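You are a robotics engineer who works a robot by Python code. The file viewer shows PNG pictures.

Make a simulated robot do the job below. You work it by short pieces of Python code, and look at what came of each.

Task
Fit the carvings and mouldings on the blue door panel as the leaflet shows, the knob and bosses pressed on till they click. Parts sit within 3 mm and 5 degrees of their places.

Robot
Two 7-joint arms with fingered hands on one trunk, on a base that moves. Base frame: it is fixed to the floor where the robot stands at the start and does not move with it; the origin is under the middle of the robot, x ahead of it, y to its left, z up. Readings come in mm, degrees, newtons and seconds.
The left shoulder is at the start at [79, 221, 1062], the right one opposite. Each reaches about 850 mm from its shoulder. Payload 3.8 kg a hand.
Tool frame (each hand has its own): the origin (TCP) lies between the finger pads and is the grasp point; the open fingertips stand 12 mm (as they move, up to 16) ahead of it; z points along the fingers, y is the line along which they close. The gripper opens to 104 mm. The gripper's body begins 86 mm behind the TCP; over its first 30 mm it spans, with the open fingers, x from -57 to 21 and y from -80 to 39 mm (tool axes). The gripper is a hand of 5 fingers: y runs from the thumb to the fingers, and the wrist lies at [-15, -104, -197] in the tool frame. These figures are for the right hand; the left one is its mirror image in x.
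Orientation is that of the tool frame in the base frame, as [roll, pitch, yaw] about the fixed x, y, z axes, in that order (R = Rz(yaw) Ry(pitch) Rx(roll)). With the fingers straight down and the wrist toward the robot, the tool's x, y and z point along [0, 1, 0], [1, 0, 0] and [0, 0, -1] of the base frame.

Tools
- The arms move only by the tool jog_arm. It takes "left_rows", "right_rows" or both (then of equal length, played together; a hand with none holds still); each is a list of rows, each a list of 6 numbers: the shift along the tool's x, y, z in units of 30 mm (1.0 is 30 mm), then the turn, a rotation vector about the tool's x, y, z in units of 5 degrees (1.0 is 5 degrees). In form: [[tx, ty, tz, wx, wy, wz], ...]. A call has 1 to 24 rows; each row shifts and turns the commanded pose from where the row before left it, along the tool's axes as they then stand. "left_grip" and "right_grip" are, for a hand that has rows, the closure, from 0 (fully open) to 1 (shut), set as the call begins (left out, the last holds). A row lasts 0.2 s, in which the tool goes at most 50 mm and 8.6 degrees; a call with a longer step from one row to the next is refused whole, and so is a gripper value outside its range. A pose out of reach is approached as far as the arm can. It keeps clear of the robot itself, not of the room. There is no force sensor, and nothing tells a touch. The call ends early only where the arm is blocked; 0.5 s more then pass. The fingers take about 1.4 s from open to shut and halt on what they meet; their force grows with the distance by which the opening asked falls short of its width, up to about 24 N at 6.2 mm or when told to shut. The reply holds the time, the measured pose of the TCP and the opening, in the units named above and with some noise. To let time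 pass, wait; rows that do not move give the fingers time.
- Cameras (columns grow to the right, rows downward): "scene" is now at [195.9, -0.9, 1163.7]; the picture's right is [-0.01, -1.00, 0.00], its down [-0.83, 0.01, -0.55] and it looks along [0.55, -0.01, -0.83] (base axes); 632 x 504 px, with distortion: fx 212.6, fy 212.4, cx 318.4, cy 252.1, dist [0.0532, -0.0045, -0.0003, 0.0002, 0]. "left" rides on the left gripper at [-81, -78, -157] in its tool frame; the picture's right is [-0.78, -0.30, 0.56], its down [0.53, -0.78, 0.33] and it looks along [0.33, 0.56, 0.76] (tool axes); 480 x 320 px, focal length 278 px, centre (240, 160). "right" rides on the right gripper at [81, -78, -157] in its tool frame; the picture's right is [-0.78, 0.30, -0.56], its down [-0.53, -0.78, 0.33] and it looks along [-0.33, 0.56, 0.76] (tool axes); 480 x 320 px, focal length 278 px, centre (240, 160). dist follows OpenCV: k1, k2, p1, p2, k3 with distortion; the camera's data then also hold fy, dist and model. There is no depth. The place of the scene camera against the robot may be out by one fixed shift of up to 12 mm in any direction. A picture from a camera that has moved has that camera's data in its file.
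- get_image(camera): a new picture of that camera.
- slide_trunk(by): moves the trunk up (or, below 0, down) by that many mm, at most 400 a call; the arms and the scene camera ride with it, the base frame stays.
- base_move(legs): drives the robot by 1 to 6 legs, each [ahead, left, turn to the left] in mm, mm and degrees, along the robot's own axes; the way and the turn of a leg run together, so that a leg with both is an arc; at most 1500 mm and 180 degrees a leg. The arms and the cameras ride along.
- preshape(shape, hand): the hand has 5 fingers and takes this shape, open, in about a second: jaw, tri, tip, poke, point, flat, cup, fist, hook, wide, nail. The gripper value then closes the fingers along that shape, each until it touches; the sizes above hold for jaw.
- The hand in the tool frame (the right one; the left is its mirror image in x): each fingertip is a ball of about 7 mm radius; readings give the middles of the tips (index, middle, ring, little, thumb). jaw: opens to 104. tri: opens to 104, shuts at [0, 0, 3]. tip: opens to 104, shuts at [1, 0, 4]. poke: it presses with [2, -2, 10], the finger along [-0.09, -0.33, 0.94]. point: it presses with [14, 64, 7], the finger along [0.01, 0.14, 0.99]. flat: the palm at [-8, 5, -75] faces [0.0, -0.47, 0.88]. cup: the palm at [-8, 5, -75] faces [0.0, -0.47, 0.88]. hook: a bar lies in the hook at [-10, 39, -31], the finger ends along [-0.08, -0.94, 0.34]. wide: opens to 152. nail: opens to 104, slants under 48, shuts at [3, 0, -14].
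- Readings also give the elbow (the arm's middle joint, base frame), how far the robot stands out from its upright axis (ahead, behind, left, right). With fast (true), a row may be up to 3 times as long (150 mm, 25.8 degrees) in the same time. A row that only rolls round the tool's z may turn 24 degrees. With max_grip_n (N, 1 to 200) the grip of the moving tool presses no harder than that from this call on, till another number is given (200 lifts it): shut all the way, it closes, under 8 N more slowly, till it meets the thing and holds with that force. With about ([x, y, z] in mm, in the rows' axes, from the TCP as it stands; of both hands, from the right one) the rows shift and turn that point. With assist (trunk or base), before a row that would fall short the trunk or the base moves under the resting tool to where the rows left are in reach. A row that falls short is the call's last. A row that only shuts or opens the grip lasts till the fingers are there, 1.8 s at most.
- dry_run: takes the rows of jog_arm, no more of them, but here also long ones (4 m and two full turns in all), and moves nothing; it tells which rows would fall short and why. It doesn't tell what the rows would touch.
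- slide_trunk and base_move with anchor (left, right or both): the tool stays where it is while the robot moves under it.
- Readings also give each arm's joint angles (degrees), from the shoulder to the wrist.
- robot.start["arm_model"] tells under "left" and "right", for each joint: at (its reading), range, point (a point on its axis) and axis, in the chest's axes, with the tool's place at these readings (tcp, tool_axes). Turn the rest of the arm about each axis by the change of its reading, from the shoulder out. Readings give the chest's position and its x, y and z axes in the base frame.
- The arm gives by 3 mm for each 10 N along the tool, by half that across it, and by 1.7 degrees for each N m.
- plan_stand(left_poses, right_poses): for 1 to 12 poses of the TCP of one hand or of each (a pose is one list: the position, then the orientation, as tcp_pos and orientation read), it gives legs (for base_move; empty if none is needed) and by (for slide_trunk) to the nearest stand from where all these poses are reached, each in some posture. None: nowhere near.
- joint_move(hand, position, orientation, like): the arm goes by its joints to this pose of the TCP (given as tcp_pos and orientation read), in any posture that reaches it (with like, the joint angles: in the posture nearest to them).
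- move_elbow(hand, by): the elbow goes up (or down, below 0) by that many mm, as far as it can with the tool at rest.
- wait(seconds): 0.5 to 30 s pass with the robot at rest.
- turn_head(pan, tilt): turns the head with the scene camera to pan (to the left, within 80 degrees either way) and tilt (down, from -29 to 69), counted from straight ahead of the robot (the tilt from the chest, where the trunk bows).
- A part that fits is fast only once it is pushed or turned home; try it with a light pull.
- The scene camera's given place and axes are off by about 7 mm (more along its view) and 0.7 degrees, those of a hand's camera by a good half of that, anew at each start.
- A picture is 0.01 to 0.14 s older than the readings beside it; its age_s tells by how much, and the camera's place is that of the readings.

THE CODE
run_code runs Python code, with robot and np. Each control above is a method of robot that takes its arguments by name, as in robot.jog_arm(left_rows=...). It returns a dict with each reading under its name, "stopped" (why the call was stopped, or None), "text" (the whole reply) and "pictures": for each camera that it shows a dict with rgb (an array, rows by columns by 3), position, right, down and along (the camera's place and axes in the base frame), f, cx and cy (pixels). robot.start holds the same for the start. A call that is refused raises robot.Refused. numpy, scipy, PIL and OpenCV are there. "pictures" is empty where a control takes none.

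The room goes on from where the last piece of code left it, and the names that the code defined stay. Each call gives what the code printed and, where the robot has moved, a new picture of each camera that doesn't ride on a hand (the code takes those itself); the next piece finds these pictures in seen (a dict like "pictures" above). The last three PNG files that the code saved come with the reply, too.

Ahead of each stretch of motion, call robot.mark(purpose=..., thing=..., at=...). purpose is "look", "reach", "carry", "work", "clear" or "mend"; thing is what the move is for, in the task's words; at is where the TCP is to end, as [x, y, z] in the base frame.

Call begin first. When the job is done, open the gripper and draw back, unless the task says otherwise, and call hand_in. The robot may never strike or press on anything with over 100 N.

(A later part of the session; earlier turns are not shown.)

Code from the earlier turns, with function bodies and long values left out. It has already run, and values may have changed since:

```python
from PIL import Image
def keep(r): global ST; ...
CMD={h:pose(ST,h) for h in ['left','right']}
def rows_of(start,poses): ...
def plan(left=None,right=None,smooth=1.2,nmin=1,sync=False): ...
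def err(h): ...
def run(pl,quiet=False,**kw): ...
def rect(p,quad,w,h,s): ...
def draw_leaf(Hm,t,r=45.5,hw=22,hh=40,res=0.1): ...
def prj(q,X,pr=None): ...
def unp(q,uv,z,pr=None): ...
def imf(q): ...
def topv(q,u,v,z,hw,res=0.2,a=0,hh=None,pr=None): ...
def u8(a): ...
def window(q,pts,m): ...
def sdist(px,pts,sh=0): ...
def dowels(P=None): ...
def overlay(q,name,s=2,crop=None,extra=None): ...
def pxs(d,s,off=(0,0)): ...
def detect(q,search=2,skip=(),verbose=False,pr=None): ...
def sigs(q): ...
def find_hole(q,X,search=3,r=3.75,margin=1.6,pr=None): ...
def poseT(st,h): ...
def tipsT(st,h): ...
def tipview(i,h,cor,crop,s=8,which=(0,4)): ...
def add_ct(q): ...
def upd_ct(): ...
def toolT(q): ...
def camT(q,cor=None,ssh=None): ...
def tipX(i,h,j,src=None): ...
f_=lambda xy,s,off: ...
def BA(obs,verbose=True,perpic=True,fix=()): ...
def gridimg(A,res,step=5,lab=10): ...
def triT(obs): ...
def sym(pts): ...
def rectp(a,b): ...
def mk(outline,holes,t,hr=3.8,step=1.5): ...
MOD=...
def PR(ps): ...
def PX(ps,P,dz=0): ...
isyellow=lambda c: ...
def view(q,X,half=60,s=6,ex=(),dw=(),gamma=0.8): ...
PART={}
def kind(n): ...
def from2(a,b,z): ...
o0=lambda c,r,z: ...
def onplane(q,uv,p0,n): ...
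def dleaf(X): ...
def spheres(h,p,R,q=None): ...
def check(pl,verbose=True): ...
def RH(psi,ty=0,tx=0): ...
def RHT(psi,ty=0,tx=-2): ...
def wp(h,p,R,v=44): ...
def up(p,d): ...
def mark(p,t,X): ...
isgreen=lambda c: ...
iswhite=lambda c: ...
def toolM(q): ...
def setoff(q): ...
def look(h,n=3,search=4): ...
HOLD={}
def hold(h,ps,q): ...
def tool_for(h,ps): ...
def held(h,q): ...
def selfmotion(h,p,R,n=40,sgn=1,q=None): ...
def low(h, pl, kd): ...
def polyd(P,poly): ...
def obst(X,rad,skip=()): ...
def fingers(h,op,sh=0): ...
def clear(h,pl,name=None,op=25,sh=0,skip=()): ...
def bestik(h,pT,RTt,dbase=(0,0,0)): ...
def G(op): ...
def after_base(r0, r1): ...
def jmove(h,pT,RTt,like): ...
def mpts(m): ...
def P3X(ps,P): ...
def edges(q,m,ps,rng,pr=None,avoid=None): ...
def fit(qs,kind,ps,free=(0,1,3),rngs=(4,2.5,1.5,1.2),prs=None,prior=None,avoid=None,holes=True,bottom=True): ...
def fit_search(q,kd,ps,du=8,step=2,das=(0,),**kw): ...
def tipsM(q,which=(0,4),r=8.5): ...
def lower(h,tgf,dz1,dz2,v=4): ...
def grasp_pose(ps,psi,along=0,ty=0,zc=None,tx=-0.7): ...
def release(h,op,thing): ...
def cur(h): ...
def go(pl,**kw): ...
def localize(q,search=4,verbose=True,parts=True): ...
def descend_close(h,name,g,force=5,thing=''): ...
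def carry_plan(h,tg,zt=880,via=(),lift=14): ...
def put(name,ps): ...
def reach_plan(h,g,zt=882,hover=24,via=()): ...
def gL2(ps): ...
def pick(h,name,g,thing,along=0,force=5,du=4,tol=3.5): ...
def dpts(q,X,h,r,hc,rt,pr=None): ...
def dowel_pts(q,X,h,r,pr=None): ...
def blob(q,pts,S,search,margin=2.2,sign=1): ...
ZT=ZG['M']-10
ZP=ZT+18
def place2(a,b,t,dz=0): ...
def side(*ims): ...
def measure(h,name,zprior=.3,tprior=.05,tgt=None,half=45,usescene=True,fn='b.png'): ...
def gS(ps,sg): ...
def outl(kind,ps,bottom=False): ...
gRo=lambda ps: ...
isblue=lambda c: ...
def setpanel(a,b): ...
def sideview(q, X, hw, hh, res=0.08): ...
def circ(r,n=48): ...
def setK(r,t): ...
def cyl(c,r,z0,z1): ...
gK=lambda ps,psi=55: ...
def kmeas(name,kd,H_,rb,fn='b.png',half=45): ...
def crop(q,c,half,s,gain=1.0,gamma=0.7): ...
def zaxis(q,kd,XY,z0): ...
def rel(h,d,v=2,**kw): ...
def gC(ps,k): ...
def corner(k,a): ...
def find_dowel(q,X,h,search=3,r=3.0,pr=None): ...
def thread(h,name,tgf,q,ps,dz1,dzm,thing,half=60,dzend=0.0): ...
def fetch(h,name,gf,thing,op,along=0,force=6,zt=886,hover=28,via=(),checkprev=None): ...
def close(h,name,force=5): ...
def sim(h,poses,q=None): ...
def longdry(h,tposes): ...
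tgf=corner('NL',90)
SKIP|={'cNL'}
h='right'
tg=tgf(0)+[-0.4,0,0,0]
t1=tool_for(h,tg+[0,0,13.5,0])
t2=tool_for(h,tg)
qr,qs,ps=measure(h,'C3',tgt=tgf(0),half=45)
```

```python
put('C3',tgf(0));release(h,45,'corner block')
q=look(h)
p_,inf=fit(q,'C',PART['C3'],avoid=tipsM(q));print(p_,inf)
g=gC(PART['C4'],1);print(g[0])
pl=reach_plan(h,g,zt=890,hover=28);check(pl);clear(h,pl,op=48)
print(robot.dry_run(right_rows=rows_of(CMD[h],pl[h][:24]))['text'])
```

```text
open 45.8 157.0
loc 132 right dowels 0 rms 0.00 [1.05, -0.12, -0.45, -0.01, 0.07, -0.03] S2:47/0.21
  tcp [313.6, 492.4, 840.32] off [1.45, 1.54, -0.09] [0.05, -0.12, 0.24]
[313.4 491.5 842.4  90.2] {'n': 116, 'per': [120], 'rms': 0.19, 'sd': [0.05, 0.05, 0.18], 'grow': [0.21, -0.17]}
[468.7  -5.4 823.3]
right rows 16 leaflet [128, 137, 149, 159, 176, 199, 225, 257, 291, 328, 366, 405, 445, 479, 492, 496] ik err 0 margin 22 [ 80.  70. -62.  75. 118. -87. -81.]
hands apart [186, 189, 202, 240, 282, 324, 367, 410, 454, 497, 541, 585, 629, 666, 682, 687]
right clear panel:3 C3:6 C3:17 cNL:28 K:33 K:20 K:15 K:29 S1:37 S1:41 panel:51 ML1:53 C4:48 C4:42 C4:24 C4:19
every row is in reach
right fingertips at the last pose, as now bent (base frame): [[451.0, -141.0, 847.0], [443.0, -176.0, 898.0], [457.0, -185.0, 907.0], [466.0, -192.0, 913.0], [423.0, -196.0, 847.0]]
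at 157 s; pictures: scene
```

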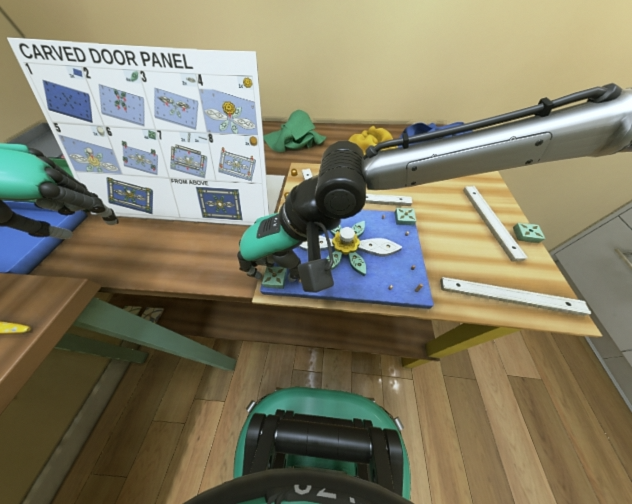

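```python
PART['C3']=p_.copy()
qr,ps=fetch(h,'C4',lambda p:gC(p,1),'corner block',48,force=6,zt=890,hover=28,checkprev='C3')
```

```text
right rows 16 leaflet [128, 137, 149, 159, 176, 199, 225, 257, 291, 328, 366, 405, 445, 479, 492, 496] ik err 0 margin 22 [ 80.  70. -62.  75. 118. -87. -81.]
hands apart [186, 189, 202, 240, 282, 324, 367, 410, 454, 497, 541, 585, 629, 666, 682, 687]
right clear panel:3 C3:6 C3:17 cNL:28 K:33 K:20 K:15 K:29 S1:37 S1:41 panel:51 ML1:53 C4:48 C4:42 C4:24 C4:19
right rows 16 t 160.6 at [468.2  -5.4 849.8] err [0.93, 1.51, -1.59] [0.04, -0.22, 0.16] open 46.8 q [ 110   72 -102   75  131  -80  -86] elb [ 146. -100. 1075.]
loc 133 right dowels 0 rms 0.00 [1.47, -0.92, 0.32, 0.03, -0.03, -0.03] MS1:97/0.27 MS2:182/0.16 ML1:97/0.27 ML2:108/0.15 C4:101/0.19
  tcp [468.22, -5.41, 849.87] off [1.0, 1.52, -1.51] [0.0, -0.1, 0.29]
loc 134 scene dowels 9 rms 0.11 [0.1, -0.54, 0.16, -0.02, 0.01, -0.03] L1:85/0.17 L2:62/0.11 L3:61/0.10 L4:82/0.16 S1:138/0.13 S2:138/0.13 MS1:119/0.10 MS2:172/0.14 ML1:215/0.10 ML2:216/0.12 C4:101/0.21 R:62/0.21
C3 [313.4 491.5 842.4  90.2] (array([313.8, 491.8, 842.4,  90.2]), {'n': 90, 'per': [90], 'rms': 0.11, 'sd': [0.16, 0.13, 0.62], 'grow': [0.03, 0.0]})
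[468.55, -5.46, 824.39, -6.53] [468.7  -5.3 824.4  -6.3] {'n': 138, 'per': [141], 'rms': 0.16, 'sd': [0.04, 0.05, 0.2], 'grow': [0.13, -0.15]}
right clear C4:13 C4:6 ML1:4 ML1:2
right rows 4 t 161.8 at [469.3  -5.2 822.5] err [1.71, 1.81, -2.31] [-0.01, -0.2, 0.02] open 46.8 q [ 107   71 -102   74  132  -77  -88] elb [ 144. -101. 1064.]
loc 135 right dowels 0 rms 0.00 [0.84, 0.44, -0.84, -0.03, -0.02, 0.04] MS1:31/0.17 MS2:182/0.18 ML1:81/0.23 ML2:62/0.17 C4:104/0.22
  tcp [468.66, -5.12, 823.77] off [1.11, 1.91, -1.04] [-0.09, -0.13, 0.07]
[468.47, -5.47, 824.39, -6.42] {'n': 147, 'per': [152], 'rms': 0.19, 'sd': [0.05, 0.04, 0.19], 'grow': [0.14, -0.15]} in tool [ 0.2 -0.4 -0.6]
closed 31.0 [[0.1, 21.8, 4.1], [-0.1, -25.7, 3.2]] 163.1
  tcp [468.58, -5.19, 823.86]
[468.65, -6.16, 824.39, -5.98] {'n': 109, 'per': [110], 'rms': 0.19, 'sd': [0.05, 0.07, 0.23], 'grow': [0.3, -0.2]}
at 163 s; pictures: scene, c.png, a.png
```

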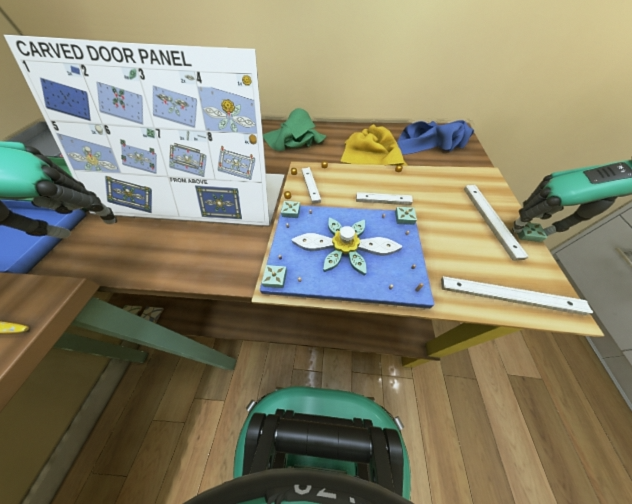

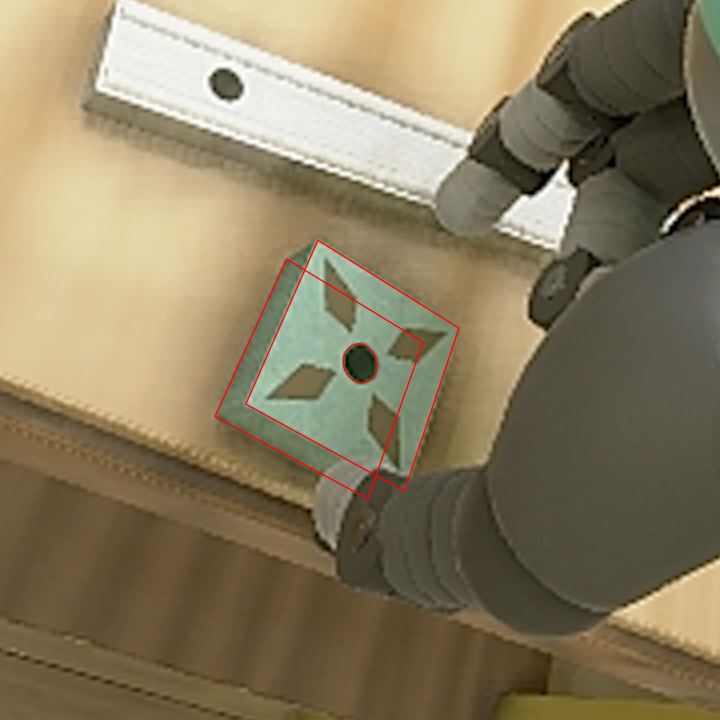

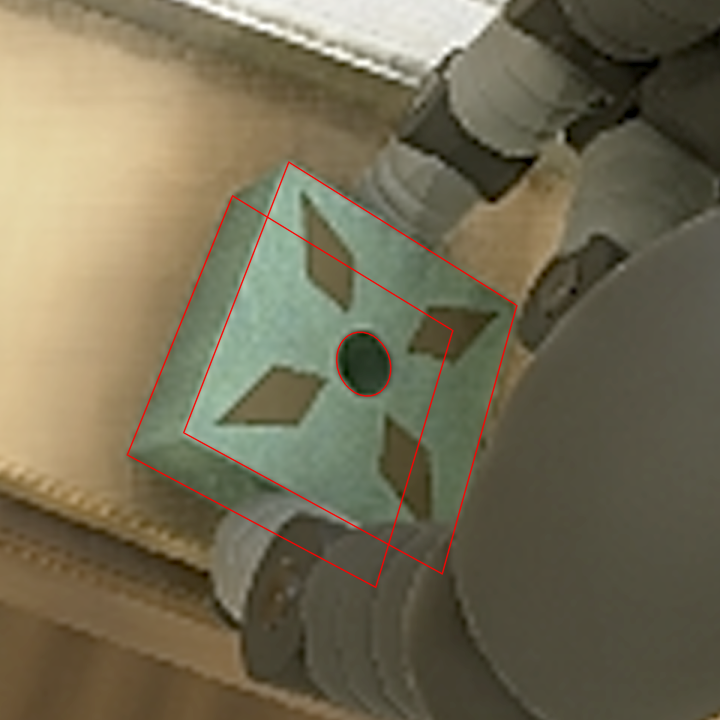

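```python
tgf=corner('NR',0)
pl,pT=carry_plan(h,tgf(26),zt=874);check(pl);clear(h,pl,'C4',op=31)
mark('carry','corner block',tool_for(h,tgf(0))[0])
go(pl);SKIP.add('cNR')
qr,qs,ps=measure(h,'C4',tgt=tgf(26),half=60)
```

```text
right rows 12 leaflet [496, 495, 487, 461, 428, 396, 367, 340, 318, 305, 300, 299] ik err 0 margin 11 [ 78.  78. -64. 133. 110. -64. -39.]
hands apart [690, 687, 675, 644, 603, 563, 524, 485, 448, 429, 428, 429]
right clear ML1:9 ML1:11 ML1:18 ML1:33 ML1:43 ML1:46 ML2:52 cNR:50 cNR:27 cNR:22 cNR:8 cNR:4
right rows 12 t 165.9 at [311.7 243.4 867.1] err [1.28, 2.8, -1.71] [-0.0, -0.09, 0.0] open 30.4 q [ 114   79 -102  133  115  -57  -42] elb [ 111. -117. 1080.]
loc 137 right dowels 4 rms 0.08 [0.42, -0.26, -0.39, 0.07, 0.11, -0.12] L4:53/0.17 S2:59/0.17
  tcp [311.46, 242.69, 867.05] off [1.0, 2.13, -1.76] [0.18, -0.17, 0.11]
loc 138 scene dowels 7 rms 0.15 [-0.09, -0.32, 0.27, 0.02, 0.03, -0.0] L1:86/0.15 L2:61/0.13 L3:61/0.12 L4:80/0.17 S1:137/0.14 S2:138/0.14 MS1:119/0.09 MS2:173/0.15 ML1:129/0.13 ML2:189/0.21 R:61/0.18
tips [[0.1, 21.8, 4.1], [-0.1, -25.7, 3.2]] 30.4
pred [311.62, 241.72, 867.58, -0.33, 0.28, -0.03]
meas [311.44, 241.63, 867.98, -0.31, -0.54, 0.22] {'n': 151, 'per': [88, 63], 'rms': 0.15, 'sd': [0.11, 0.09, 0.18, 0.27, 0.5, 0.39], 'grow': [0.14, -0.15, 0.01, 0.02]}
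targ [311.65, 241.44, 868.39, -0.36]
at 166 s; pictures: scene, b.png
```

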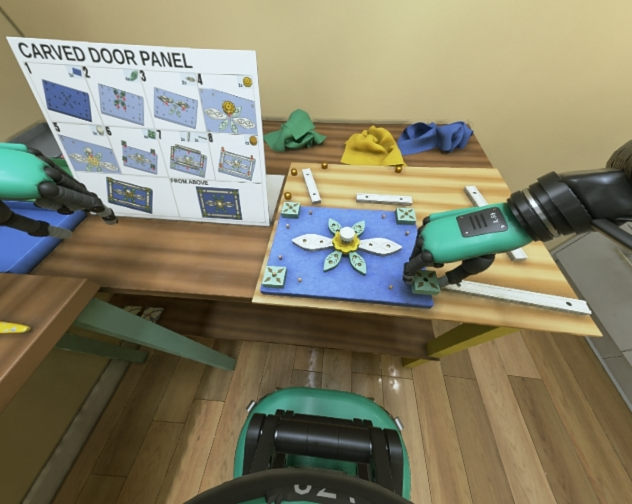

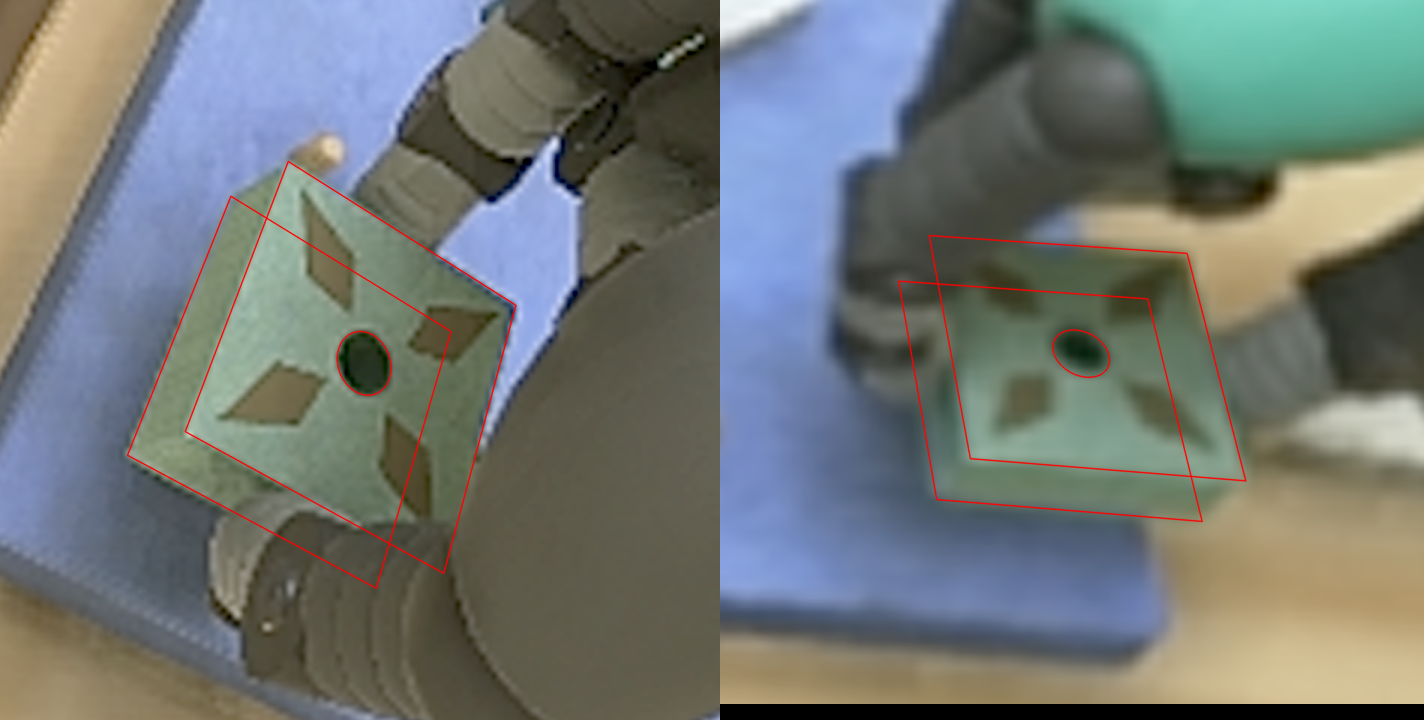

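```python
qr,qs,ps,ok=thread(h,'C4',tgf,qr,ps,24,14,'corner block');print(ok)
```

```text
right rows 5 t 167.3 at [312.8 242.9 855.6] err [2.09, 2.51, -1.62] [-0.0, -0.09, 0.06] open 28.5 q [ 113   78 -103  133  114  -56  -43] elb [ 109. -114. 1073.]
loc 139 right dowels 3 rms 0.06 [0.78, 0.79, 0.91, -0.0, 0.05, -0.02] L4:57/0.30 S2:73/0.16
  tcp [312.05, 242.68, 856.96] off [1.38, 2.3, -0.25] [0.07, -0.03, 0.15]
loc 140 scene dowels 6 rms 0.15 [0.2, -0.45, 0.06, -0.0, -0.0, -0.01] L1:86/0.15 L2:60/0.15 L3:62/0.11 L4:82/0.19 S1:137/0.13 S2:138/0.13 MS1:119/0.10 MS2:173/0.14 ML1:112/0.10 ML2:183/0.18 R:61/0.18
tips [[0.1, 21.8, 4.1], [0.6, -25.5, 2.3]] 28.5
pred [312.03, 241.62, 857.9, -0.33, -0.1, 0.14]
meas [310.77, 240.77, 859.32, -2.22, -0.65, 0.2] {'n': 89, 'per': [89], 'rms': 0.13, 'sd': [0.36, 0.41, 0.82, 0.25, 0.47, 0.38], 'grow': [0.01, -0.2]}
targ [311.65, 241.44, 842.39, -0.36]
right rows 4 t 168.6 at [312.  243.4 840.8] err [1.18, 2.73, -0.2] [0.1, -0.09, 0.01] open 28.7 q [ 111   78 -104  132  113  -55  -46] elb [ 113. -114. 1071.]
loc 141 right dowels 1 rms 0.13 [-0.35, 0.26, -0.57, 0.04, 0.03, 0.09] L4:45/0.30 S2:84/0.19
  tcp [311.8, 242.51, 841.39] off [0.93, 1.86, 0.39] [0.21, -0.07, 0.05]
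loc 142 scene dowels 6 rms 0.15 [0.21, -0.52, 0.04, -0.0, 0.0, -0.01] L1:84/0.16 L2:61/0.17 L3:60/0.11 L4:83/0.17 S1:137/0.13 S2:138/0.13 MS1:119/0.09 MS2:173/0.14 ML1:117/0.12 ML2:179/0.18 R:61/0.19
tips [[0.1, 21.8, 4.1], [1.7, -24.7, 4.2]] 28.7
pred [311.19, 241.0, 843.03, -0.46, 0.14, -0.04]
meas [310.56, 240.84, 843.32, -0.76, -0.57, 0.35] {'n': 81, 'per': [83], 'rms': 0.16, 'sd': [0.3, 0.39, 0.76, 0.29, 0.54, 0.45], 'grow': [0.01, -0.09]}
targ [311.65, 241.44, 842.39, -0.36]
True
at 169 s; pictures: scene, a.png, b.png
```

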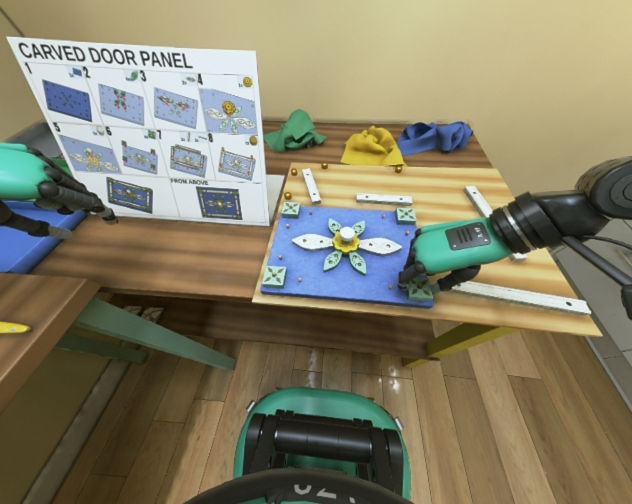

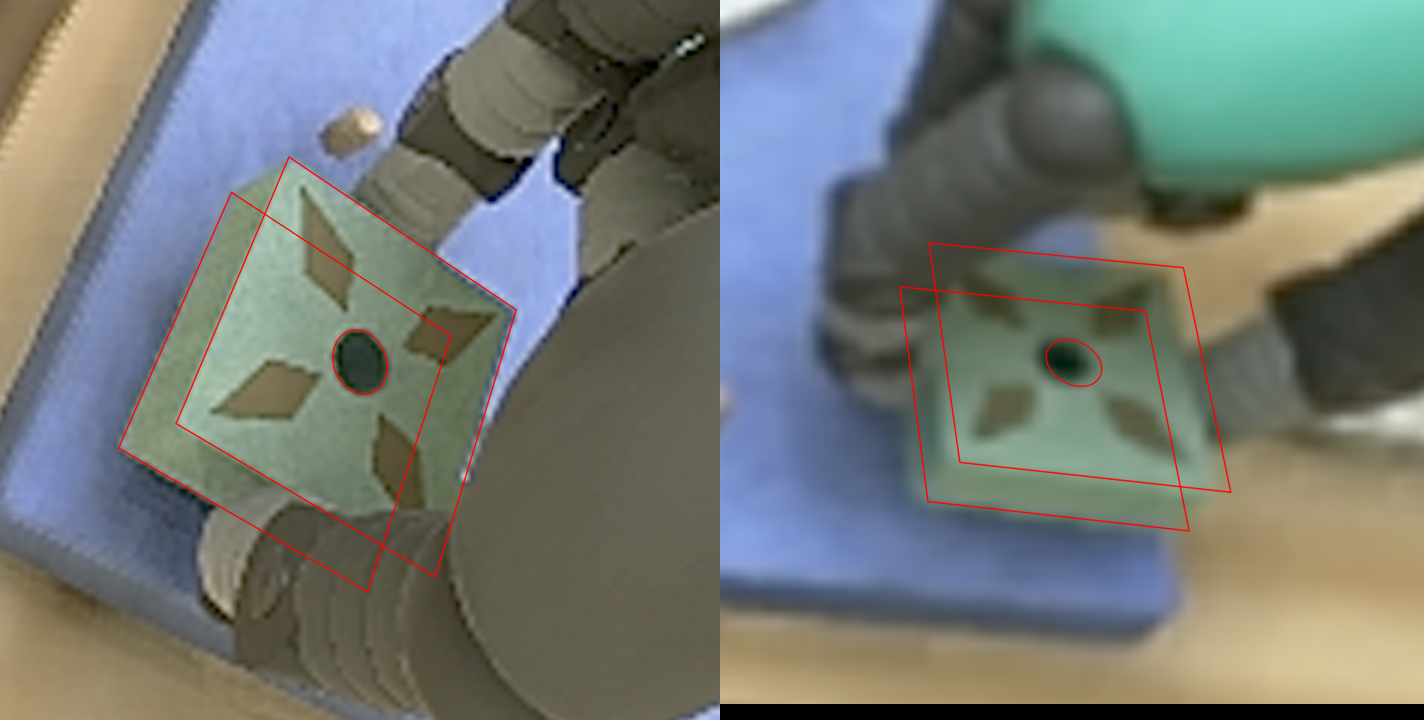

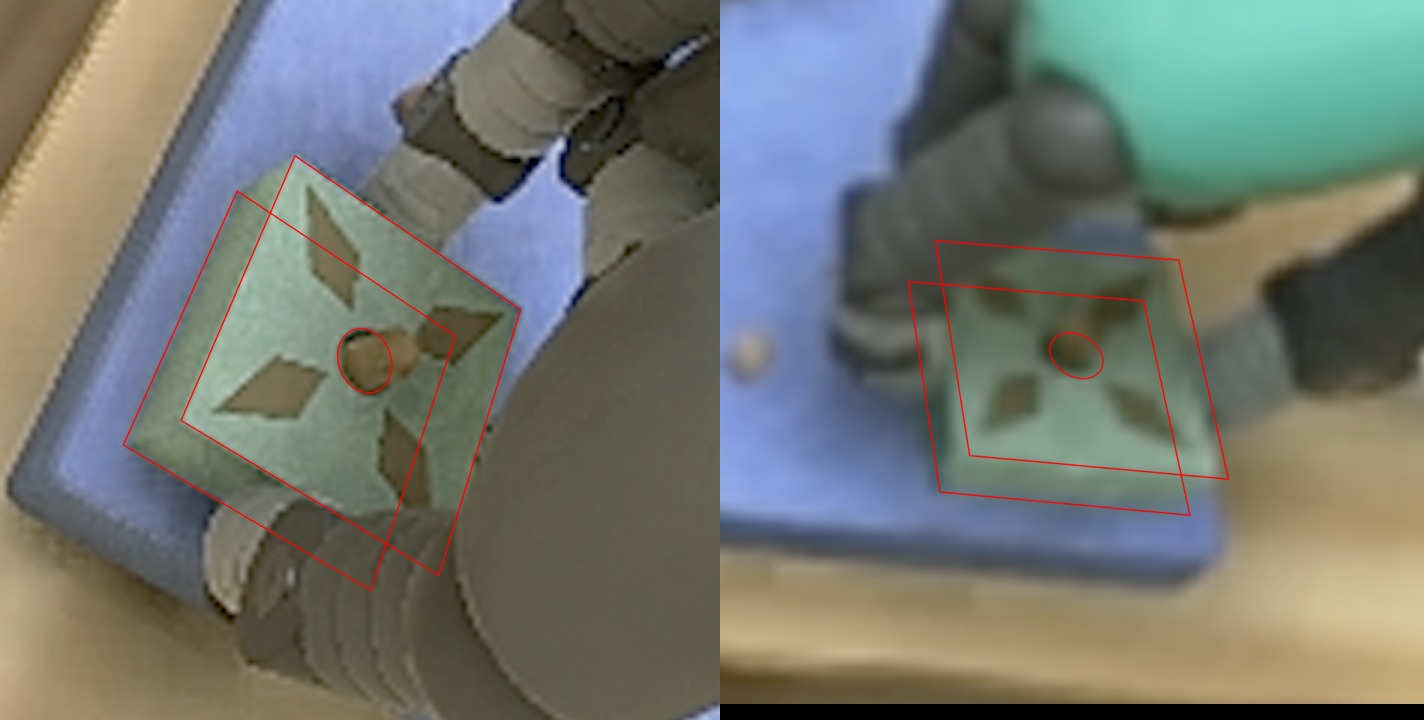

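```python
put('C4',tgf(0));release(h,45,'corner block')
q=look(h)
p_,inf=fit(q,'C',PART['C4'],avoid=tipsM(q));print(p_,inf);PART['C4']=p_.copy()
print({k:(v[0].round(1).tolist(),v[1:]) for k,v in dowels().items() if k[0] in 'mc'})
print(MOD['ML']['outline'].min(0),MOD['ML']['outline'].max(0),MOD['ML']['holes'],MOD['MS']['outline'].max(0),MOD['MS']['holes'])
print([j['range'] for j in robot.start['arm_model']['right']['joints']] if 'joints' in robot.start['arm_model']['right'] else robot.start['arm_model']['right'].keys())
```

```text
open 43.6 170.1
loc 143 right dowels 1 rms 0.14 [-0.39, 0.36, -0.59, 0.03, 0.02, 0.11] L4:46/0.30 S2:84/0.18
  tcp [311.91, 242.45, 841.16] off [1.05, 1.8, 0.16] [0.23, -0.06, 0.03]
[311.1 241.4 842.4  -0.2] {'n': 106, 'per': [112], 'rms': 0.17, 'sd': [0.05, 0.05, 0.21], 'grow': [0.02, 0.05]}
{'ctr': ([397.4, 365.9, 827.4], (30.0,)), 'cFL': ([483.2, 490.4, 827.4], (22.8,)), 'mlFL': ([483.0, 445.9, 827.4], (9.3,)), 'msFL': ([438.7, 490.6, 827.4], (9.3,)), 'cFR': ([481.6, 240.4, 827.4], (22.8,)), 'mlFR': ([481.9, 284.9, 827.4], (9.3,)), 'msFR': ([437.1, 240.6, 827.4], (9.3,)), 'cNL': ([313.2, 491.4, 827.4], (22.8,)), 'mlNL': ([313.0, 446.9, 827.4], (9.3,)), 'msNL': ([357.7, 491.2, 827.4], (9.3,)), 'cNR': ([311.7, 241.4, 827.4], (22.8,)), 'mlNR': ([311.9, 285.9, 827.4], (9.3,)), 'msNR': ([356.1, 241.2, 827.4], (9.3,))}
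[-105.6  -11. ] [105.6  11. ] [[ 80.7   0. ]
 [-80.7   0. ]] [65.5 11. ] [[ 40.6   0. ]
 [-40.6   0. ]]
dict_keys(['at', 'range', 'point', 'axis', 'slides', 'tcp', 'tool_axes'])
at 170 s; pictures: scene
```

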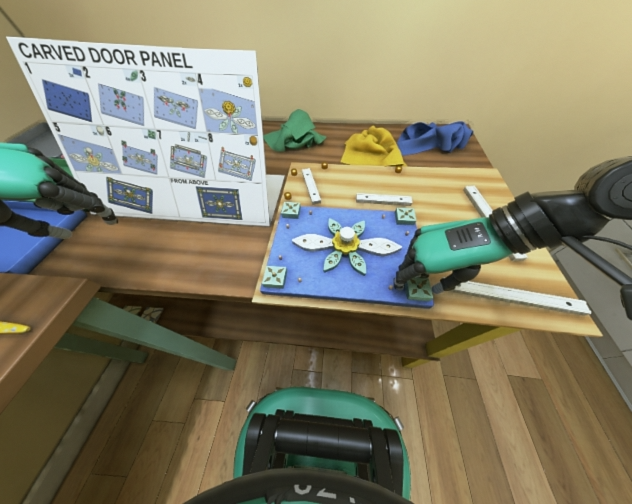

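```python
print(robot.start['arm_model']['right']['range'])
def gM(ps,k,ty): return grasp_pose(ps,ps[3]+90*k,0,ty,zc=ZT+8.8)
nearp=place2('mlNL','mlNR',10);farp=place2('mlFL','mlFR',10);print(nearp,farp)
for ty in (0,-10,-20,10):
    g=gM(PART['ML1'],1,ty)
    for nm,tp in (('near',nearp),('far',farp)):
        e=grasp_pose(tp,tp[3]-90,0,ty,zc=ZP+8.8)
        print('ty',ty,nm);longdry(h,[(up(g[0],50),g[1]),(g[0],g[1]),(up(g[0],70),g[1]),(up(e[0],50),e[1]),(e[0],e[1])])
```

```text
[[-66.0, 170.0], [-23.0, 147.0], [-147.0, 147.0], [2.0, 144.0], [-164.0, 164.0], [-115.0, 115.0], [-172.0, 172.0]]
[312.4 366.4 838.4  89.6] [482.4 365.4 838.4  89.6]
ty 0 near
right hand would fall short: row 4 (row 4: joint 4 at its end (1 is at the shoulder); short by 72.0 mm and 19.0 degrees; another posture of the arm reaches the last pose; with assist the robot looks for a place from which the rows are in reach)
    ([94, 77, -83, 117, 119, -67, -59], 0, 27, [119, -111, 1055])
    ([87, 68, -70, 92, 120, -84, -74], 0, 31, [157, -94, 1037])
    ([93, 57, -77, 64, 120, -92, -90], 0, 23, [205, -63, 1040])
    ([98, 59, -78, 69, 122, -93, -84], 0, 22, [199, -69, 1057])
    ([87, 70, -67, 95, 116, -76, -55], 0, 39, [148, -98, 1043])
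    ([83, 76, -64, 117, 102, -62, -22], 0, 27, [118, -111, 1046])
    ([83, 75, -65, 134, 79, -62, 19], 0, 10, [124, -108, 1044])
    ([89, 62, -71, 144, 59, -79, 59], 0, 0, [183, -78, 1035])
    ([119, 39, -97, 144, 62, -89, 102], 0, 0, [261, 5, 1127])
    ([120, 30, -108, 142, 56, -88, 116], 0, 2, [283, 47, 1134])
ty 0 far
every row is in reach
    ([94, 77, -83, 117, 119, -67, -59], 0, 27, [119, -111, 1055])
    ([87, 68, -70, 92, 120, -84, -74], 0, 31, [157, -94, 1037])
    ([93, 57, -77, 64, 120, -92, -90], 0, 23, [205, -63, 1040])
    ([98, 58, -78, 67, 122, -93, -85], 0, 22, [202, -66, 1057])
    ([90, 63, -68, 86, 114, -78, -58], 0, 37, [178, -82, 1040])
    ([86, 65, -65, 101, 101, -66, -27], 0, 43, [171, -85, 1034])
    ([88, 61, -68, 112, 80, -63, 9], 0, 32, [187, -75, 1032])
    ([91, 51, -73, 117, 61, -72, 43], 0, 27, [227, -42, 1032])
    ([102, 37, -85, 114, 54, -83, 74], 0, 30, [275, 15, 1063])
    ([102, 33, -94, 112, 50, -81, 84], 0, 32, [285, 34, 1060])
ty -10 near
every row is in reach
    ([94, 79, -84, 119, 118, -65, -61], 0, 25, [110, -114, 1056])
    ([85, 73, -69, 98, 120, -77, -78], 0, 38, [135, -104, 1041])
    ([82, 64, -64, 75, 117, -85, -93], 0, 30, [172, -83, 1024])
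    ([85, 65, -62, 79, 117, -87, -86], 0, 28, [168, -87, 1035])
    ([77, 75, -56, 105, 109, -69, -56], 0, 39, [121, -109, 1037])
    ([76, 79, -57, 125, 91, -59, -19], 0, 19, [105, -115, 1043])
    ([78, 72, -60, 139, 66, -69, 23], 0, 5, [136, -103, 1031])
    ([97, 55, -79, 144, 54, -88, 62], 1, 0, [215, -56, 1051])
    ([131, 28, -105, 139, 70, -90, 104], 0, 5, [269, 54, 1183])
    ([129, 18, -112, 137, 67, -89, 116], 0, 7, [287, 100, 1178])
ty -10 far
every row is in reach
    ([94, 79, -84, 119, 118, -65, -61], 0, 25, [110, -114, 1056])
    ([85, 73, -69, 98, 120, -77, -78], 0, 38, [135, -104, 1041])
    ([82, 64, -64, 75, 117, -85, -93], 0, 30, [172, -83, 1024])
    ([86, 64, -62, 78, 117, -87, -86], 0, 28, [172, -85, 1035])
    ([80, 68, -58, 96, 108, -72, -58], 0, 43, [153, -95, 1029])
    ([81, 67, -60, 109, 89, -63, -24], 0, 35, [157, -92, 1027])
    ([84, 59, -65, 117, 67, -67, 13], 0, 27, [191, -71, 1022])
    ([93, 47, -75, 118, 53, -80, 44], 0, 26, [243, -26, 1033])
    ([111, 30, -94, 111, 57, -87, 74], 0, 28, [289, 45, 1100])
    ([111, 25, -102, 108, 55, -85, 84], 0, 30, [299, 70, 1096])
ty -20 near
every row is in reach
    ([95, 80, -84, 121, 117, -62, -62], 0, 23, [101, -117, 1058])
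    ([84, 77, -70, 103, 120, -70, -82], 0, 41, [113, -113, 1047])
    ([74, 70, -56, 84, 117, -76, -98], 0, 39, [139, -99, 1020])
    ([71, 70, -47, 88, 114, -79, -89], 0, 36, [136, -100, 1020])
    ([63, 79, -43, 113, 104, -60, -58], 0, 31, [94, -117, 1036])
    ([64, 80, -46, 132, 77, -57, -15], 0, 12, [93, -117, 1037])
    ([71, 66, -54, 143, 53, -79, 24], 0, 1, [151, -91, 1007])
    ([112, 47, -94, 143, 54, -92, 67], 0, 1, [242, -27, 1098])
    ([138, 18, -109, 134, 77, -91, 103], 0, 10, [267, 105, 1219])
    ([134, 8, -115, 131, 76, -90, 114], 0, 13, [283, 152, 1205])
ty -20 far
every row is in reach
    ([95, 80, -84, 121, 117, -62, -62], 0, 23, [101, -117, 1058])
    ([84, 77, -70, 103, 120, -70, -82], 0, 41, [113, -113, 1047])
    ([74, 70, -56, 84, 117, -76, -98], 0, 39, [139, -99, 1020])
    ([72, 69, -47, 87, 114, -80, -90], 0, 35, [140, -99, 1019])
    ([68, 72, -46, 105, 101, -64, -59], 0, 39, [127, -104, 1018])
    ([71, 68, -51, 117, 76, -62, -21], 0, 27, [146, -95, 1012])
    ([78, 56, -60, 122, 54, -74, 14], 0, 22, [196, -62, 1001])
    ([96, 42, -80, 118, 47, -87, 45], 0, 26, [259, -8, 1042])
    ([119, 23, -103, 107, 61, -90, 75], 0, 25, [296, 82, 1136])
    ([117, 17, -109, 103, 59, -88, 83], 0, 27, [306, 111, 1122])
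ty 10 near
right hand would fall short: row 4, 5 (row 4: joint 4 at its end (1 is at the shoulder); short by 72.0 mm and 19.0 degrees; the last pose is in reach with the trunk moved by 50.0 mm; with assist the robot looks for a place from which the rows are in reach)
    ([94, 75, -83, 115, 120, -70, -58], 0, 29, [127, -108, 1053])
    ([90, 64, -73, 85, 121, -89, -72], 0, 26, [177, -82, 1038])
    ([101, 48, -90, 50, 127, -100, -91], 0, 15, [240, -32, 1057])
    ([106, 51, -91, 56, 129, -100, -84], 0, 15, [231, -41, 1074])
    ([93, 64, -73, 86, 121, -84, -54], 0, 31, [174, -85, 1047])
    ([83, 73, -64, 109, 111, -67, -25], 0, 35, [133, -105, 1040])
    ([82, 76, -64, 129, 91, -58, 13], 0, 15, [118, -111, 1044])
    ([84, 69, -67, 143, 65, -68, 56], 0, 1, [152, -96, 1033])
    ([101, 49, -84, 144, 54, -88, 97], 27, 0, [237, -35, 1060])
    ([106, 42, -101, 144, 45, -87, 112], 20, 0, [262, -5, 1072])
ty 10 far
every row is in reach
    ([94, 75, -83, 115, 120, -70, -58], 0, 29, [127, -108, 1053])
    ([90, 64, -73, 85, 121, -89, -72], 0, 26, [177, -82, 1038])
    ([101, 48, -90, 50, 127, -100, -91], 0, 15, [240, -32, 1057])
    ([106, 50, -91, 54, 129, -100, -85], 0, 15, [235, -37, 1074])
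    ([95, 57, -74, 75, 120, -86, -57], 0, 29, [204, -64, 1047])
    ([87, 61, -66, 92, 109, -72, -29], 0, 43, [186, -75, 1031])
    ([86, 61, -66, 106, 91, -62, 4], 0, 38, [187, -75, 1028])
    ([88, 55, -70, 115, 69, -65, 41], 0, 29, [212, -55, 1026])
    ([94, 42, -77, 116, 54, -77, 73], 0, 28, [257, -9, 1033])
    ([92, 39, -84, 115, 46, -76, 83], 0, 29, [265, 5, 1021])
at 170 s; pictures: scene
```

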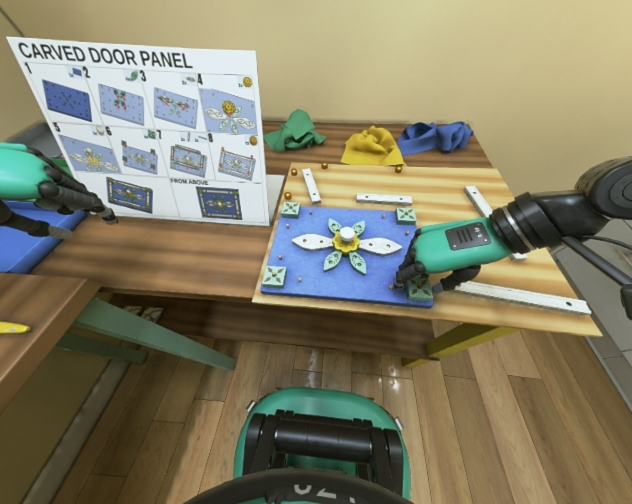

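```python
for ty in (0,-10,10):
    g=gM(PART['ML2'],1,ty)
    e=grasp_pose(nearp,nearp[3]+90,0,ty,zc=ZP+8.8)
    print('ty',ty);longdry(h,[(up(cur(h)[0],40),cur(h)[1]),(up(g[0],50),g[1]),(g[0],g[1]),(up(g[0],50),g[1]),(up(e[0],40),e[1]),(e[0],e[1])])
print(ST['right_elbow'],{k:ST[k] for k in ST if 'chest' in k or 'trunk' in k or 'base' in k})
```

```text
ty 0
every row is in reach
    ([98, 78, -83, 130, 118, -66, -50], 0, 14, [112, -114, 1063])
    ([88, 76, -71, 122, 123, -80, -69], 0, 22, [122, -110, 1049])
    ([90, 73, -74, 116, 125, -93, -86], 0, 22, [135, -104, 1048])
    ([111, 71, -97, 111, 128, -100, -105], 0, 15, [147, -100, 1078])
    ([126, 68, -115, 108, 127, -105, -124], 0, 10, [155, -93, 1107])
    ([122, 67, -118, 107, 121, -105, -134], 0, 10, [161, -91, 1099])
    ([127, 60, -117, 110, 128, -104, -127], 0, 11, [184, -74, 1121])
    ([119, 46, -107, 109, 132, -98, -116], 0, 17, [241, -24, 1118])
    ([112, 29, -98, 102, 132, -96, -107], 0, 19, [290, 49, 1102])
    ([106, 24, -98, 99, 128, -94, -106], 0, 21, [302, 74, 1075])
ty -10
every row is in reach
    ([98, 79, -83, 130, 119, -66, -50], 0, 14, [109, -114, 1063])
    ([86, 78, -71, 123, 124, -78, -72], 0, 21, [112, -113, 1050])
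    ([83, 76, -67, 117, 126, -90, -90], 0, 25, [120, -110, 1043])
    ([99, 75, -85, 111, 128, -99, -109], 0, 16, [128, -108, 1062])
    ([120, 73, -109, 108, 128, -105, -130], 0, 10, [135, -104, 1090])
    ([118, 72, -112, 106, 123, -104, -142], 0, 11, [140, -102, 1085])
    ([123, 66, -112, 110, 129, -103, -134], 0, 12, [162, -90, 1103])
    ([114, 53, -101, 111, 132, -97, -122], 0, 18, [220, -50, 1096])
    ([106, 36, -91, 106, 130, -94, -112], 0, 21, [276, 18, 1077])
    ([100, 31, -91, 103, 125, -92, -111], 0, 23, [289, 42, 1051])
ty 10
every row is in reach
    ([98, 78, -83, 130, 118, -67, -49], 0, 14, [115, -113, 1063])
    ([89, 74, -73, 121, 122, -82, -66], 0, 23, [132, -106, 1048])
    ([97, 70, -81, 114, 125, -94, -82], 0, 21, [150, -98, 1057])
    ([117, 66, -105, 110, 128, -101, -100], 0, 14, [166, -89, 1094])
    ([129, 62, -120, 108, 126, -106, -118], 0, 9, [176, -79, 1122])
    ([125, 60, -122, 107, 119, -106, -127], 0, 9, [184, -75, 1112])
    ([130, 54, -121, 109, 128, -105, -121], 0, 10, [205, -53, 1138])
    ([123, 39, -112, 107, 133, -100, -110], 0, 15, [258, 4, 1137])
    ([117, 22, -104, 98, 135, -99, -103], 0, 16, [299, 82, 1123])
    ([111, 17, -104, 94, 130, -97, -102], 0, 18, [310, 110, 1095])
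[66.6, -145.9, 1071.3] {'trunk travel left (down, up)': [-154.0, 302.0], 'chest position': [119.9, 368.6, 1076.3], 'chest axes': [[0.9122, -0.3352, -0.2357], [0.3449, 0.9386, 0.0], [0.2212, -0.0812, 0.9718]]}
at 170 s; pictures: scene
```

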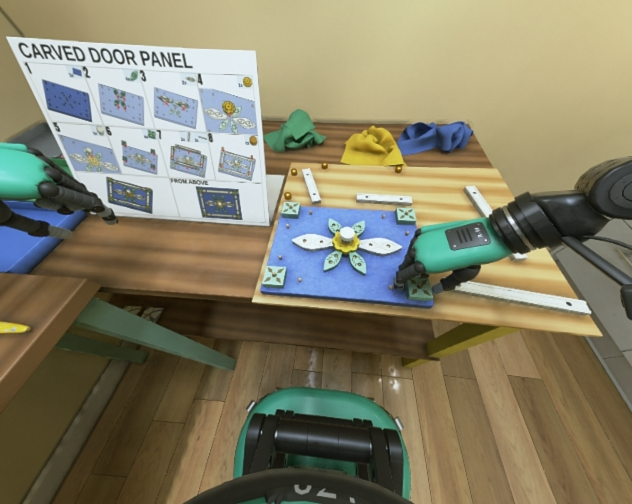

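```python
qr,ps=fetch(h,'ML2',lambda p:gM(p,1,0),'long moulding',40,force=7,zt=876,hover=26,checkprev='C4')
```

```text
right rows 16 leaflet [293, 301, 317, 328, 334, 341, 348, 356, 365, 374, 384, 395, 406, 412, 422, 426] ik err 0 margin 9 [ 125.   67. -119.  107.  122. -106. -134.]
hands apart [432, 434, 447, 458, 467, 474, 482, 490, 498, 508, 517, 528, 539, 551, 566, 572]
right clear C4:0 C4:2 C4:12 cNR:14 cNR:14 cNR:18 C4:22 C4:28 C4:37 ML2:40 ML2:39 ML2:39 ML2:39 ML2:37 ML2:26 ML2:22
right rows 16 t 173.8 at [325.1  84.  847.2] err [2.18, 1.27, -1.44] [0.02, -0.14, -0.06] open 41.7 q [ 110   68 -101  107  118 -110 -131] elb [ 157.  -95. 1079.]
loc 144 right dowels 0 rms 0.00 [0.2, 0.19, -0.86, 0.01, 0.02, -0.04] ML2:138/0.19
  tcp [324.2, 84.67, 847.67] off [1.33, 1.95, -0.97] [-0.08, -0.24, -0.03]
loc 145 scene dowels 8 rms 0.14 [0.3, -0.66, -0.04, -0.03, -0.01, -0.02] L1:84/0.17 L2:61/0.15 L3:61/0.11 L4:80/0.17 S1:137/0.15 S2:138/0.11 MS1:119/0.09 MS2:173/0.17 ML1:202/0.09 ML2:148/0.16 R:61/0.21
C4 [311.1 241.4 842.4  -0.2] (array([311.7, 242.1, 842.4,  -0.5]), {'n': 92, 'per': [92], 'rms': 0.1, 'sd': [0.14, 0.12, 0.52], 'grow': [0.03, 0.0]})
[323.9, 84.46, 820.39, 83.13] [323.9  84.5 820.4  83.2] {'n': 136, 'per': [139], 'rms': 0.13, 'sd': [0.03, 0.06, 0.03], 'grow': [-0.18, -0.09]}
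right clear ML2:17 ML2:12 ML2:9 ML2:9
right rows 4 t 174.9 at [324.6  85.5 822. ] err [1.98, 3.02, -1.76] [0.07, 0.15, -0.06] open 41.7 q [ 110   68 -105  106  117 -107 -133] elb [ 161.  -93. 1072.]
loc 146 right dowels 0 rms 0.00 [-0.17, 0.7, -1.02, -0.02, -0.0, -0.01] ML2:135/0.19
  tcp [324.58, 84.73, 823.01] off [1.97, 2.23, -0.75] [0.02, 0.15, -0.06]
[323.93, 84.4, 820.39, 83.09] {'n': 135, 'per': [138], 'rms': 0.13, 'sd': [0.03, 0.05, 0.03], 'grow': [-0.21, -0.07]} in tool [0.4 0.6 2.6]
closed 19.3 [[0.1, 15.0, 5.1], [0.4, -17.8, 3.0]] 176.6
  tcp [324.32, 84.68, 823.13]
[325.23, 84.1, 820.39, 83.18] {'n': 134, 'per': [138], 'rms': 0.14, 'sd': [0.03, 0.05, 0.03], 'grow': [-0.17, -0.04]}
at 177 s; pictures: scene, c.png, a.png
```

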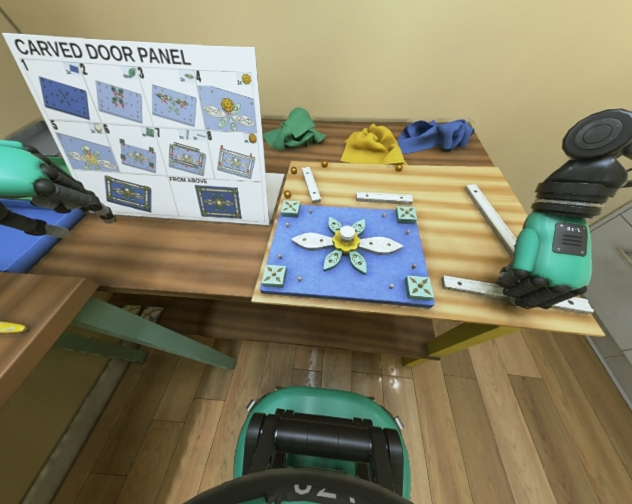

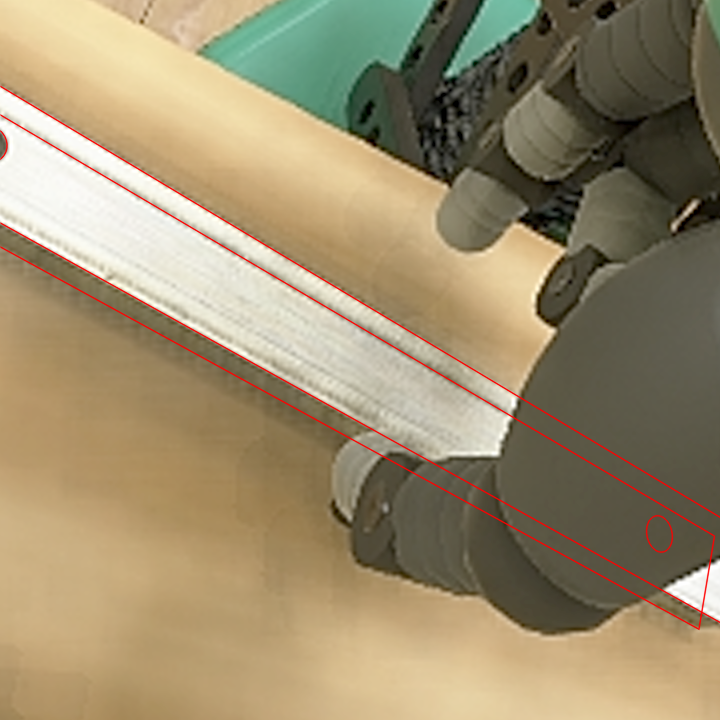

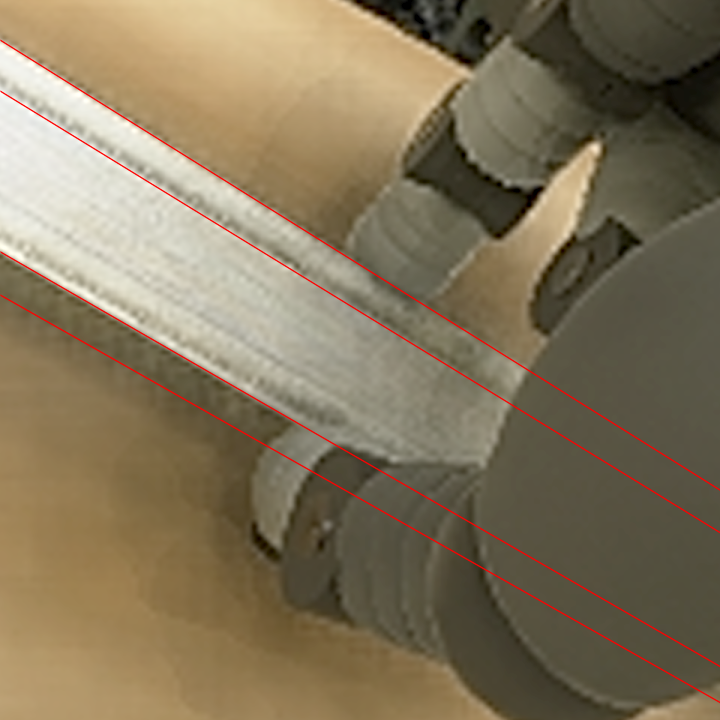

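```python
tgf=lambda dz:place2('mlNL','mlNR',10,dz)
def carry2(h,tg,zt=882,via=(),lift=14,first=8,over=18):
    p0,R0_=cur(h);pT,RTg=tool_for(h,tg);d=pT-p0;d[2]=0;d/=np.linalg.norm(d)
    w=[wp(h,up(p0,lift),R0_,10),wp(h,np.r_[(p0+d*first)[:2],zt],R0_,25)]+[wp(h,*v) for v in via]+[wp(h,np.r_[(pT-d*2)[:2],max(zt,pT[2]+over)],RTg,36),wp(h,pT,RTg,10)]
    return plan(**{h:w}),pT
pl,pT=carry2(h,tgf(17),zt=882);check(pl);clear(h,pl,'ML2',op=20);print(pT)
```

```text
right rows 15 leaflet [424, 425, 425, 420, 391, 358, 326, 294, 264, 234, 207, 187, 182, 178, 177] ik err 0 margin 7 [ 108.   25.  -96.   99.  130.  -95. -105.]
hands apart [573, 572, 569, 560, 530, 495, 461, 426, 391, 356, 321, 295, 291, 289, 289]
right clear panel:28 panel:28 panel:27 C4:28 cNR:22 cNR:19 cNR:19 cNR:19 cNR:19 cNR:19 cNR:19 cNR:18 C4:15 C4:6 C3:3
[311.5 366.9 858.1]
at 177 s; pictures: none, as the robot has not moved
```

```python
mark('carry','long moulding',tool_for(h,tgf(0))[0])
go(pl);SKIP|={'mlNL','mlNR'}
qr,qs,ps=measure(h,'ML2',tgt=tgf(17),half=120,tprior=.02)
Image.fromarray(qr['rgb']).resize((960,640)).save('a.png')
```

```text
right rows 15 t 180.0 at [310.7 365.8 857.4] err [0.92, 1.07, -1.36] [-0.03, 0.05, -0.12] open 17.8 q [ 109   24  -98   98  130  -94 -106] elb [ 302.   74. 1091.]
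loc 148 right dowels 0 rms 0.00 [-0.73, 0.76, -0.52, -0.03, -0.03, -0.05] L1:92/0.24 L4:80/0.27 S1:75/0.24 R:18/0.19
  tcp [311.31, 366.51, 857.01] off [1.54, 1.78, -1.75] [-0.04, -0.0, -0.09]
loc 149 scene dowels 5 rms 0.20 [0.06, -1.03, -0.12, -0.06, 0.0, -0.02] S1:120/0.14 S2:67/0.15 MS1:119/0.08 MS2:155/0.18 ML1:215/0.10
tips [[0.8, 15.1, 4.0], [0.4, -17.8, 3.0]] 17.8
pred [312.28, 366.04, 854.27, 89.61, -0.15, 0.07]
meas [312.67, 365.67, 854.87, 90.03, -0.72, 0.29] {'n': 352, 'per': [195, 171], 'rms': 0.15, 'sd': [0.05, 0.06, 0.09, 0.03, 0.36, 0.07], 'grow': [-0.32, 0.02, -0.02, 0.09]}
targ [312.45, 366.44, 855.39, 89.64]
at 180 s; pictures: scene, b.png, a.png
```

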